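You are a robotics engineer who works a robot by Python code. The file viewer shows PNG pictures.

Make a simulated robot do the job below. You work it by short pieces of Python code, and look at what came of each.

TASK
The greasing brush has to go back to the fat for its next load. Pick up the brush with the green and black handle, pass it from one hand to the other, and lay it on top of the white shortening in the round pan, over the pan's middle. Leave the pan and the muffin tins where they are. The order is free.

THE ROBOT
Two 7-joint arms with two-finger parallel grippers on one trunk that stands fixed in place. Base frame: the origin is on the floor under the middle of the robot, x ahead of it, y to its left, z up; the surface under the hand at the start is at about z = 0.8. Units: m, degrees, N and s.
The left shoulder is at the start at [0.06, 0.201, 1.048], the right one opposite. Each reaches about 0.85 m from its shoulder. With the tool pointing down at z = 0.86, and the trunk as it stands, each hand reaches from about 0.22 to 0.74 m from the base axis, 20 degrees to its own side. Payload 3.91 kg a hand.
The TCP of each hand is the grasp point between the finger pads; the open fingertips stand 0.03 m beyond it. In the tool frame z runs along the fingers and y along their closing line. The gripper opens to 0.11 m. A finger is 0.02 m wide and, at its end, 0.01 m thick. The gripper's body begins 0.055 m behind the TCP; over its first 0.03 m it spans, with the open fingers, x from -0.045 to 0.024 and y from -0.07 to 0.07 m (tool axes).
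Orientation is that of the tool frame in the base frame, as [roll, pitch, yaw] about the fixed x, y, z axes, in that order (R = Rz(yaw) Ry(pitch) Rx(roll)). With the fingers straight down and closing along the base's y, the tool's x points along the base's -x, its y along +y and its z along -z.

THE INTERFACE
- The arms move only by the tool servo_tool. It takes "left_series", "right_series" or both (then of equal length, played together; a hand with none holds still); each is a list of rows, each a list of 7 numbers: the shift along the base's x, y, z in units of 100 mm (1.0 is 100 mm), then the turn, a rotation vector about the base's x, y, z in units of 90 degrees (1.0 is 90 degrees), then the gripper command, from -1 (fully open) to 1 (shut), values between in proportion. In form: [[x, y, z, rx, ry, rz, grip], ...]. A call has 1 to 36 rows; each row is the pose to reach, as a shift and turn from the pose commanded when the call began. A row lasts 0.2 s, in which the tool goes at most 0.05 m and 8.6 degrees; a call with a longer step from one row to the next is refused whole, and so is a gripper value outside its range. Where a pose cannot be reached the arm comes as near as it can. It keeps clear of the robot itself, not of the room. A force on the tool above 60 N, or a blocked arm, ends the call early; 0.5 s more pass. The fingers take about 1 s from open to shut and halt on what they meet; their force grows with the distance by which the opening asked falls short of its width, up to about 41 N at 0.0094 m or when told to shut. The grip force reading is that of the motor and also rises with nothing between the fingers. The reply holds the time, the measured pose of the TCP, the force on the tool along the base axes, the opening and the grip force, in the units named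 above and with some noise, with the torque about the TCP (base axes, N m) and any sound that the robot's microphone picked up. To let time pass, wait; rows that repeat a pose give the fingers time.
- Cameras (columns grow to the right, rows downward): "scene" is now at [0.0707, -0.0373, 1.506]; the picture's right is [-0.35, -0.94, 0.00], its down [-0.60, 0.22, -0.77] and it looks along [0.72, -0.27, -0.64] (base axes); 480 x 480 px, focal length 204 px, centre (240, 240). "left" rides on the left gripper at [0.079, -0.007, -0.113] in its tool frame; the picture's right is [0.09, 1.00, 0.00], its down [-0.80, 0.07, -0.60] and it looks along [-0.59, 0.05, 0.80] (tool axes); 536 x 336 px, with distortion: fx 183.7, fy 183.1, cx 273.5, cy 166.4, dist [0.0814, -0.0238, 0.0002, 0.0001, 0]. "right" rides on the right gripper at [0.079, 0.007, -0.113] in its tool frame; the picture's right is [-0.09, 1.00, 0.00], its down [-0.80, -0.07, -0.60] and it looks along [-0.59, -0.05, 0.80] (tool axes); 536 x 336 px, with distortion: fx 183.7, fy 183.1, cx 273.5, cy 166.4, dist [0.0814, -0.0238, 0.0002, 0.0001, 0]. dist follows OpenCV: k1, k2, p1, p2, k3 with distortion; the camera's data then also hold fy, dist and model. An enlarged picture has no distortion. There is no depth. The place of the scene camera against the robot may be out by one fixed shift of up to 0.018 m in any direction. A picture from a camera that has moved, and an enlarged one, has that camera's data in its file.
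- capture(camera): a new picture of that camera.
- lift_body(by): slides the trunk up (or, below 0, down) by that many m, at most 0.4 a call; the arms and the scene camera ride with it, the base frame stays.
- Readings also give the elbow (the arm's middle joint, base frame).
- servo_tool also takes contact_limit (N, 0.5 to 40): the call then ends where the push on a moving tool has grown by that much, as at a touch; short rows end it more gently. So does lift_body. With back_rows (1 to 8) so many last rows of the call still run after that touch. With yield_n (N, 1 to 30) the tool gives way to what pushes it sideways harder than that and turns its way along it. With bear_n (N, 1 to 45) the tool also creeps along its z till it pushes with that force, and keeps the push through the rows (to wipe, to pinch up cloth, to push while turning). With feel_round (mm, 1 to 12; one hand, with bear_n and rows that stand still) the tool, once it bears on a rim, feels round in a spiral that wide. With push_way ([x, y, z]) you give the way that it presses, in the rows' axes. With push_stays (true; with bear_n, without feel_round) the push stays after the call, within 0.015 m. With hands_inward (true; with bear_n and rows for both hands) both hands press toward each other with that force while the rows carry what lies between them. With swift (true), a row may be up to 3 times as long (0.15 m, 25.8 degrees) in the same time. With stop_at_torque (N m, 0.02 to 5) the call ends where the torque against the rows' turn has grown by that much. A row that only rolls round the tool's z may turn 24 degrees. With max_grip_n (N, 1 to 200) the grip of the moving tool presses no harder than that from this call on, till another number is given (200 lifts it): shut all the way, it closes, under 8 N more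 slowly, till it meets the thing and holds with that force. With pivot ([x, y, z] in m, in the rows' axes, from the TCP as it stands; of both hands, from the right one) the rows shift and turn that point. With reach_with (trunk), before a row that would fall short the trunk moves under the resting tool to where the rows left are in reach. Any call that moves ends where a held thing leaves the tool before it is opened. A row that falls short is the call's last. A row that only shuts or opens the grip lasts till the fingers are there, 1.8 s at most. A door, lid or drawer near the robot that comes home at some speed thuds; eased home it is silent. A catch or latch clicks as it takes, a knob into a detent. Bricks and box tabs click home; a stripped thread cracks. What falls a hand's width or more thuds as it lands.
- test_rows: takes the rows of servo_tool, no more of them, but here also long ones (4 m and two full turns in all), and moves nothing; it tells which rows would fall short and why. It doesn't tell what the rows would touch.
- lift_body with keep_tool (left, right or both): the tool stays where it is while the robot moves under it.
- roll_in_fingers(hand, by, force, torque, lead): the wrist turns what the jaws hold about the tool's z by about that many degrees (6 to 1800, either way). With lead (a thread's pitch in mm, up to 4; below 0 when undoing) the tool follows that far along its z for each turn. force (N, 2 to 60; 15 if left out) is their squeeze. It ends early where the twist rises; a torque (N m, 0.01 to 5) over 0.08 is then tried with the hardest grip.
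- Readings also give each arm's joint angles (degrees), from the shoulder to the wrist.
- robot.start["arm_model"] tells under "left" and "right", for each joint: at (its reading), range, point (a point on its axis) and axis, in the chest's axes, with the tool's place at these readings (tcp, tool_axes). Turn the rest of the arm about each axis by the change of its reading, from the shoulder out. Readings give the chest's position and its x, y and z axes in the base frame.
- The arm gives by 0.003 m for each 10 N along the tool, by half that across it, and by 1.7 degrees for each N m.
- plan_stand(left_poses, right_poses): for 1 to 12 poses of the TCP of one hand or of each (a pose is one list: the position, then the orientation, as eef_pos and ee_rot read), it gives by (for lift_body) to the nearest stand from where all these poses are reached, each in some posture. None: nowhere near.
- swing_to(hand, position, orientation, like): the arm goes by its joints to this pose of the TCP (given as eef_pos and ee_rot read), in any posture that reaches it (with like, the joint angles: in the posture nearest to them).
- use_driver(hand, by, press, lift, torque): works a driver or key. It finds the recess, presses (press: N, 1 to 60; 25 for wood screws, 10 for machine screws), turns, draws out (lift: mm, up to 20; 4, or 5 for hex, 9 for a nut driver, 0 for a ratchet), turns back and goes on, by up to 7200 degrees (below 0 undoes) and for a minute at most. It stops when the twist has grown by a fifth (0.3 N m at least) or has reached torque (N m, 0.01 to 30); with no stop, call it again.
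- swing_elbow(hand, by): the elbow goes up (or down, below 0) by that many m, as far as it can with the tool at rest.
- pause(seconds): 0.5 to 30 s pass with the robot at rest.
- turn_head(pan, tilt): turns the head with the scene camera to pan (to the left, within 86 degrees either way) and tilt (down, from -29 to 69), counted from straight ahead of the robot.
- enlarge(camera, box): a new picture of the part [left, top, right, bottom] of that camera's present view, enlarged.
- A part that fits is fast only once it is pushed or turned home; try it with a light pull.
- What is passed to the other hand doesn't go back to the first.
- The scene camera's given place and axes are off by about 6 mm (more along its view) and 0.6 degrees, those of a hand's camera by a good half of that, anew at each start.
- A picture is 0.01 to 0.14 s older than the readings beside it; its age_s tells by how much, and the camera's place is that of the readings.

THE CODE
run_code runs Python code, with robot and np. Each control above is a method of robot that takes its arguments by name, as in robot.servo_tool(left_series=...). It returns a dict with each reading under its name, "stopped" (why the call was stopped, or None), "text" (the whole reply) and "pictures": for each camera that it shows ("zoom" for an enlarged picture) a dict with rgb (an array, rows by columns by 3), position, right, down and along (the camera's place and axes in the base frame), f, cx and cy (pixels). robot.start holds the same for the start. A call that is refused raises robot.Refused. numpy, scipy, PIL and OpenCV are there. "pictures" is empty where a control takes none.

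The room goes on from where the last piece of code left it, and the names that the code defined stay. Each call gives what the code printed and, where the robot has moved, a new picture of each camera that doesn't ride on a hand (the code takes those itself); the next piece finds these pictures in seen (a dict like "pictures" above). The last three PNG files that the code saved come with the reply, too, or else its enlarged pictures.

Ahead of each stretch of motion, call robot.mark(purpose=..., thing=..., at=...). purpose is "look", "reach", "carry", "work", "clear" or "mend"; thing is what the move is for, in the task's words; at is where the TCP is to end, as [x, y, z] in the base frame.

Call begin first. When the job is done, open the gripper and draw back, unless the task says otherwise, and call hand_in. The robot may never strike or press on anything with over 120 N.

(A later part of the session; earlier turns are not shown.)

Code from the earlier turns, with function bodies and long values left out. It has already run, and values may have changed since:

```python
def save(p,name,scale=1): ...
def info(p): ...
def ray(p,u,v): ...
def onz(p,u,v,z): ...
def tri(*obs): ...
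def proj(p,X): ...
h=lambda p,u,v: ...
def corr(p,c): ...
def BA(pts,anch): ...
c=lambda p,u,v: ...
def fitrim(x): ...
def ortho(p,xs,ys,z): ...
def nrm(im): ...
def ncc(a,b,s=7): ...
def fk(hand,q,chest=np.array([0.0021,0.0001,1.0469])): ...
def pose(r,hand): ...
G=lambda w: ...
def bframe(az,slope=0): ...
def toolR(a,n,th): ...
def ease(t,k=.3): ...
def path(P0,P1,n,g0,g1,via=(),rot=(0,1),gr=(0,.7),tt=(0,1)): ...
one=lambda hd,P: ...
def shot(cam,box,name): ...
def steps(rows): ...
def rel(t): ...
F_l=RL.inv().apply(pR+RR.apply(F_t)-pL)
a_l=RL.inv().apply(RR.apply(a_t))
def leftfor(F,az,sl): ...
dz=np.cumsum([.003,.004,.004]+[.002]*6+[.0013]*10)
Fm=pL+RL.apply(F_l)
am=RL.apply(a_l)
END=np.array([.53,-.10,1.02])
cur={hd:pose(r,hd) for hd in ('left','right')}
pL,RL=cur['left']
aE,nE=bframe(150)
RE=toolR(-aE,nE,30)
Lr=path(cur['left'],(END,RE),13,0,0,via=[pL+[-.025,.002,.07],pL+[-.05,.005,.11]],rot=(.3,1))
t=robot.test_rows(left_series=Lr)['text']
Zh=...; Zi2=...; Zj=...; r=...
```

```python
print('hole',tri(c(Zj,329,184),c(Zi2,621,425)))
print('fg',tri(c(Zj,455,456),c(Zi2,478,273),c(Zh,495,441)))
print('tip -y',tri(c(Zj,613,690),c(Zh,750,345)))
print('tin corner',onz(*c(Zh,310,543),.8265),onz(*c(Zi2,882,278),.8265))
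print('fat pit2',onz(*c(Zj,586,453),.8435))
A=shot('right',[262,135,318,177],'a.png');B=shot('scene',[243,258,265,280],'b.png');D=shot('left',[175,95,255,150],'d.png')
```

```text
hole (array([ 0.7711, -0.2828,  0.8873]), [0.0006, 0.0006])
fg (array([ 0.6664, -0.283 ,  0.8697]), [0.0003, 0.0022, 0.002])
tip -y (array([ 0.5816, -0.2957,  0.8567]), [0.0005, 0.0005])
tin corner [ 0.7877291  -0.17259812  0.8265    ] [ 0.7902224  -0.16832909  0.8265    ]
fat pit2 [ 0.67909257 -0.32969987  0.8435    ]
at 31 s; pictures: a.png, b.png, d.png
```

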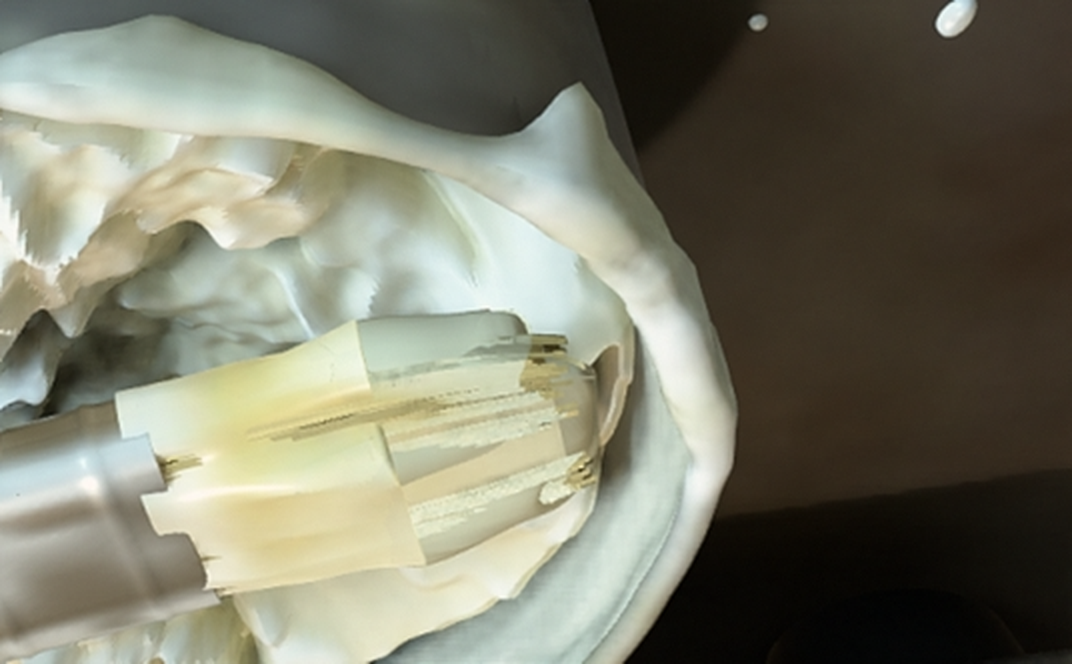

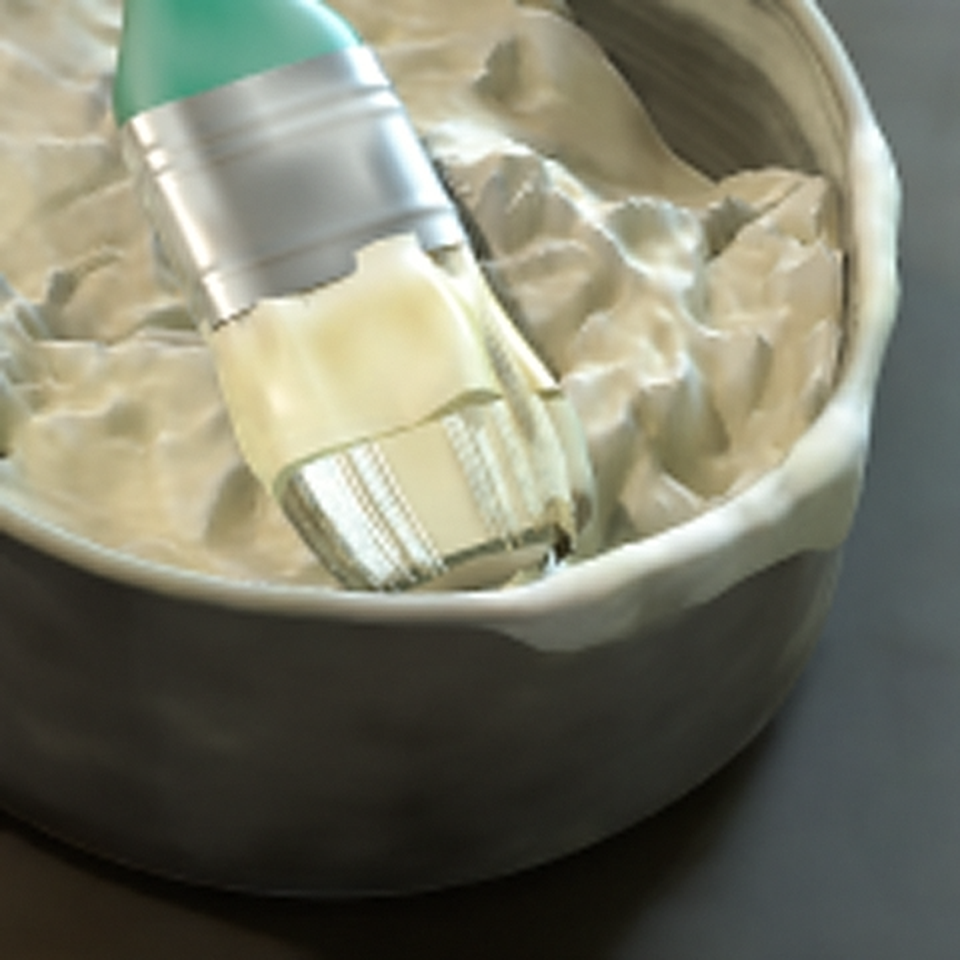

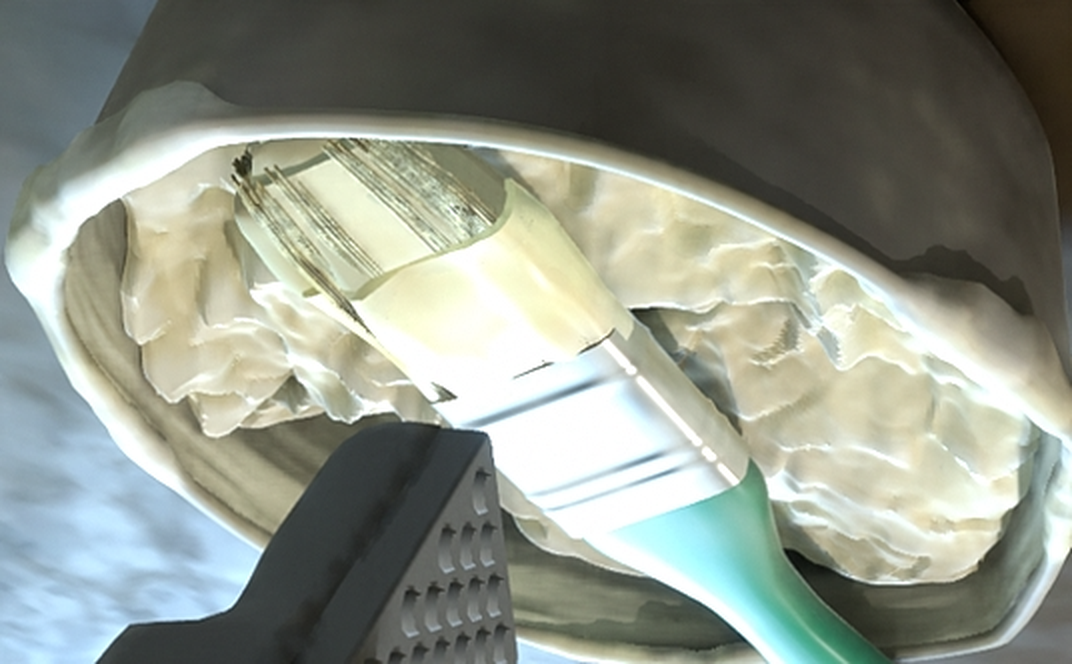

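Request:
hand_in()

```text
Handed in.
```

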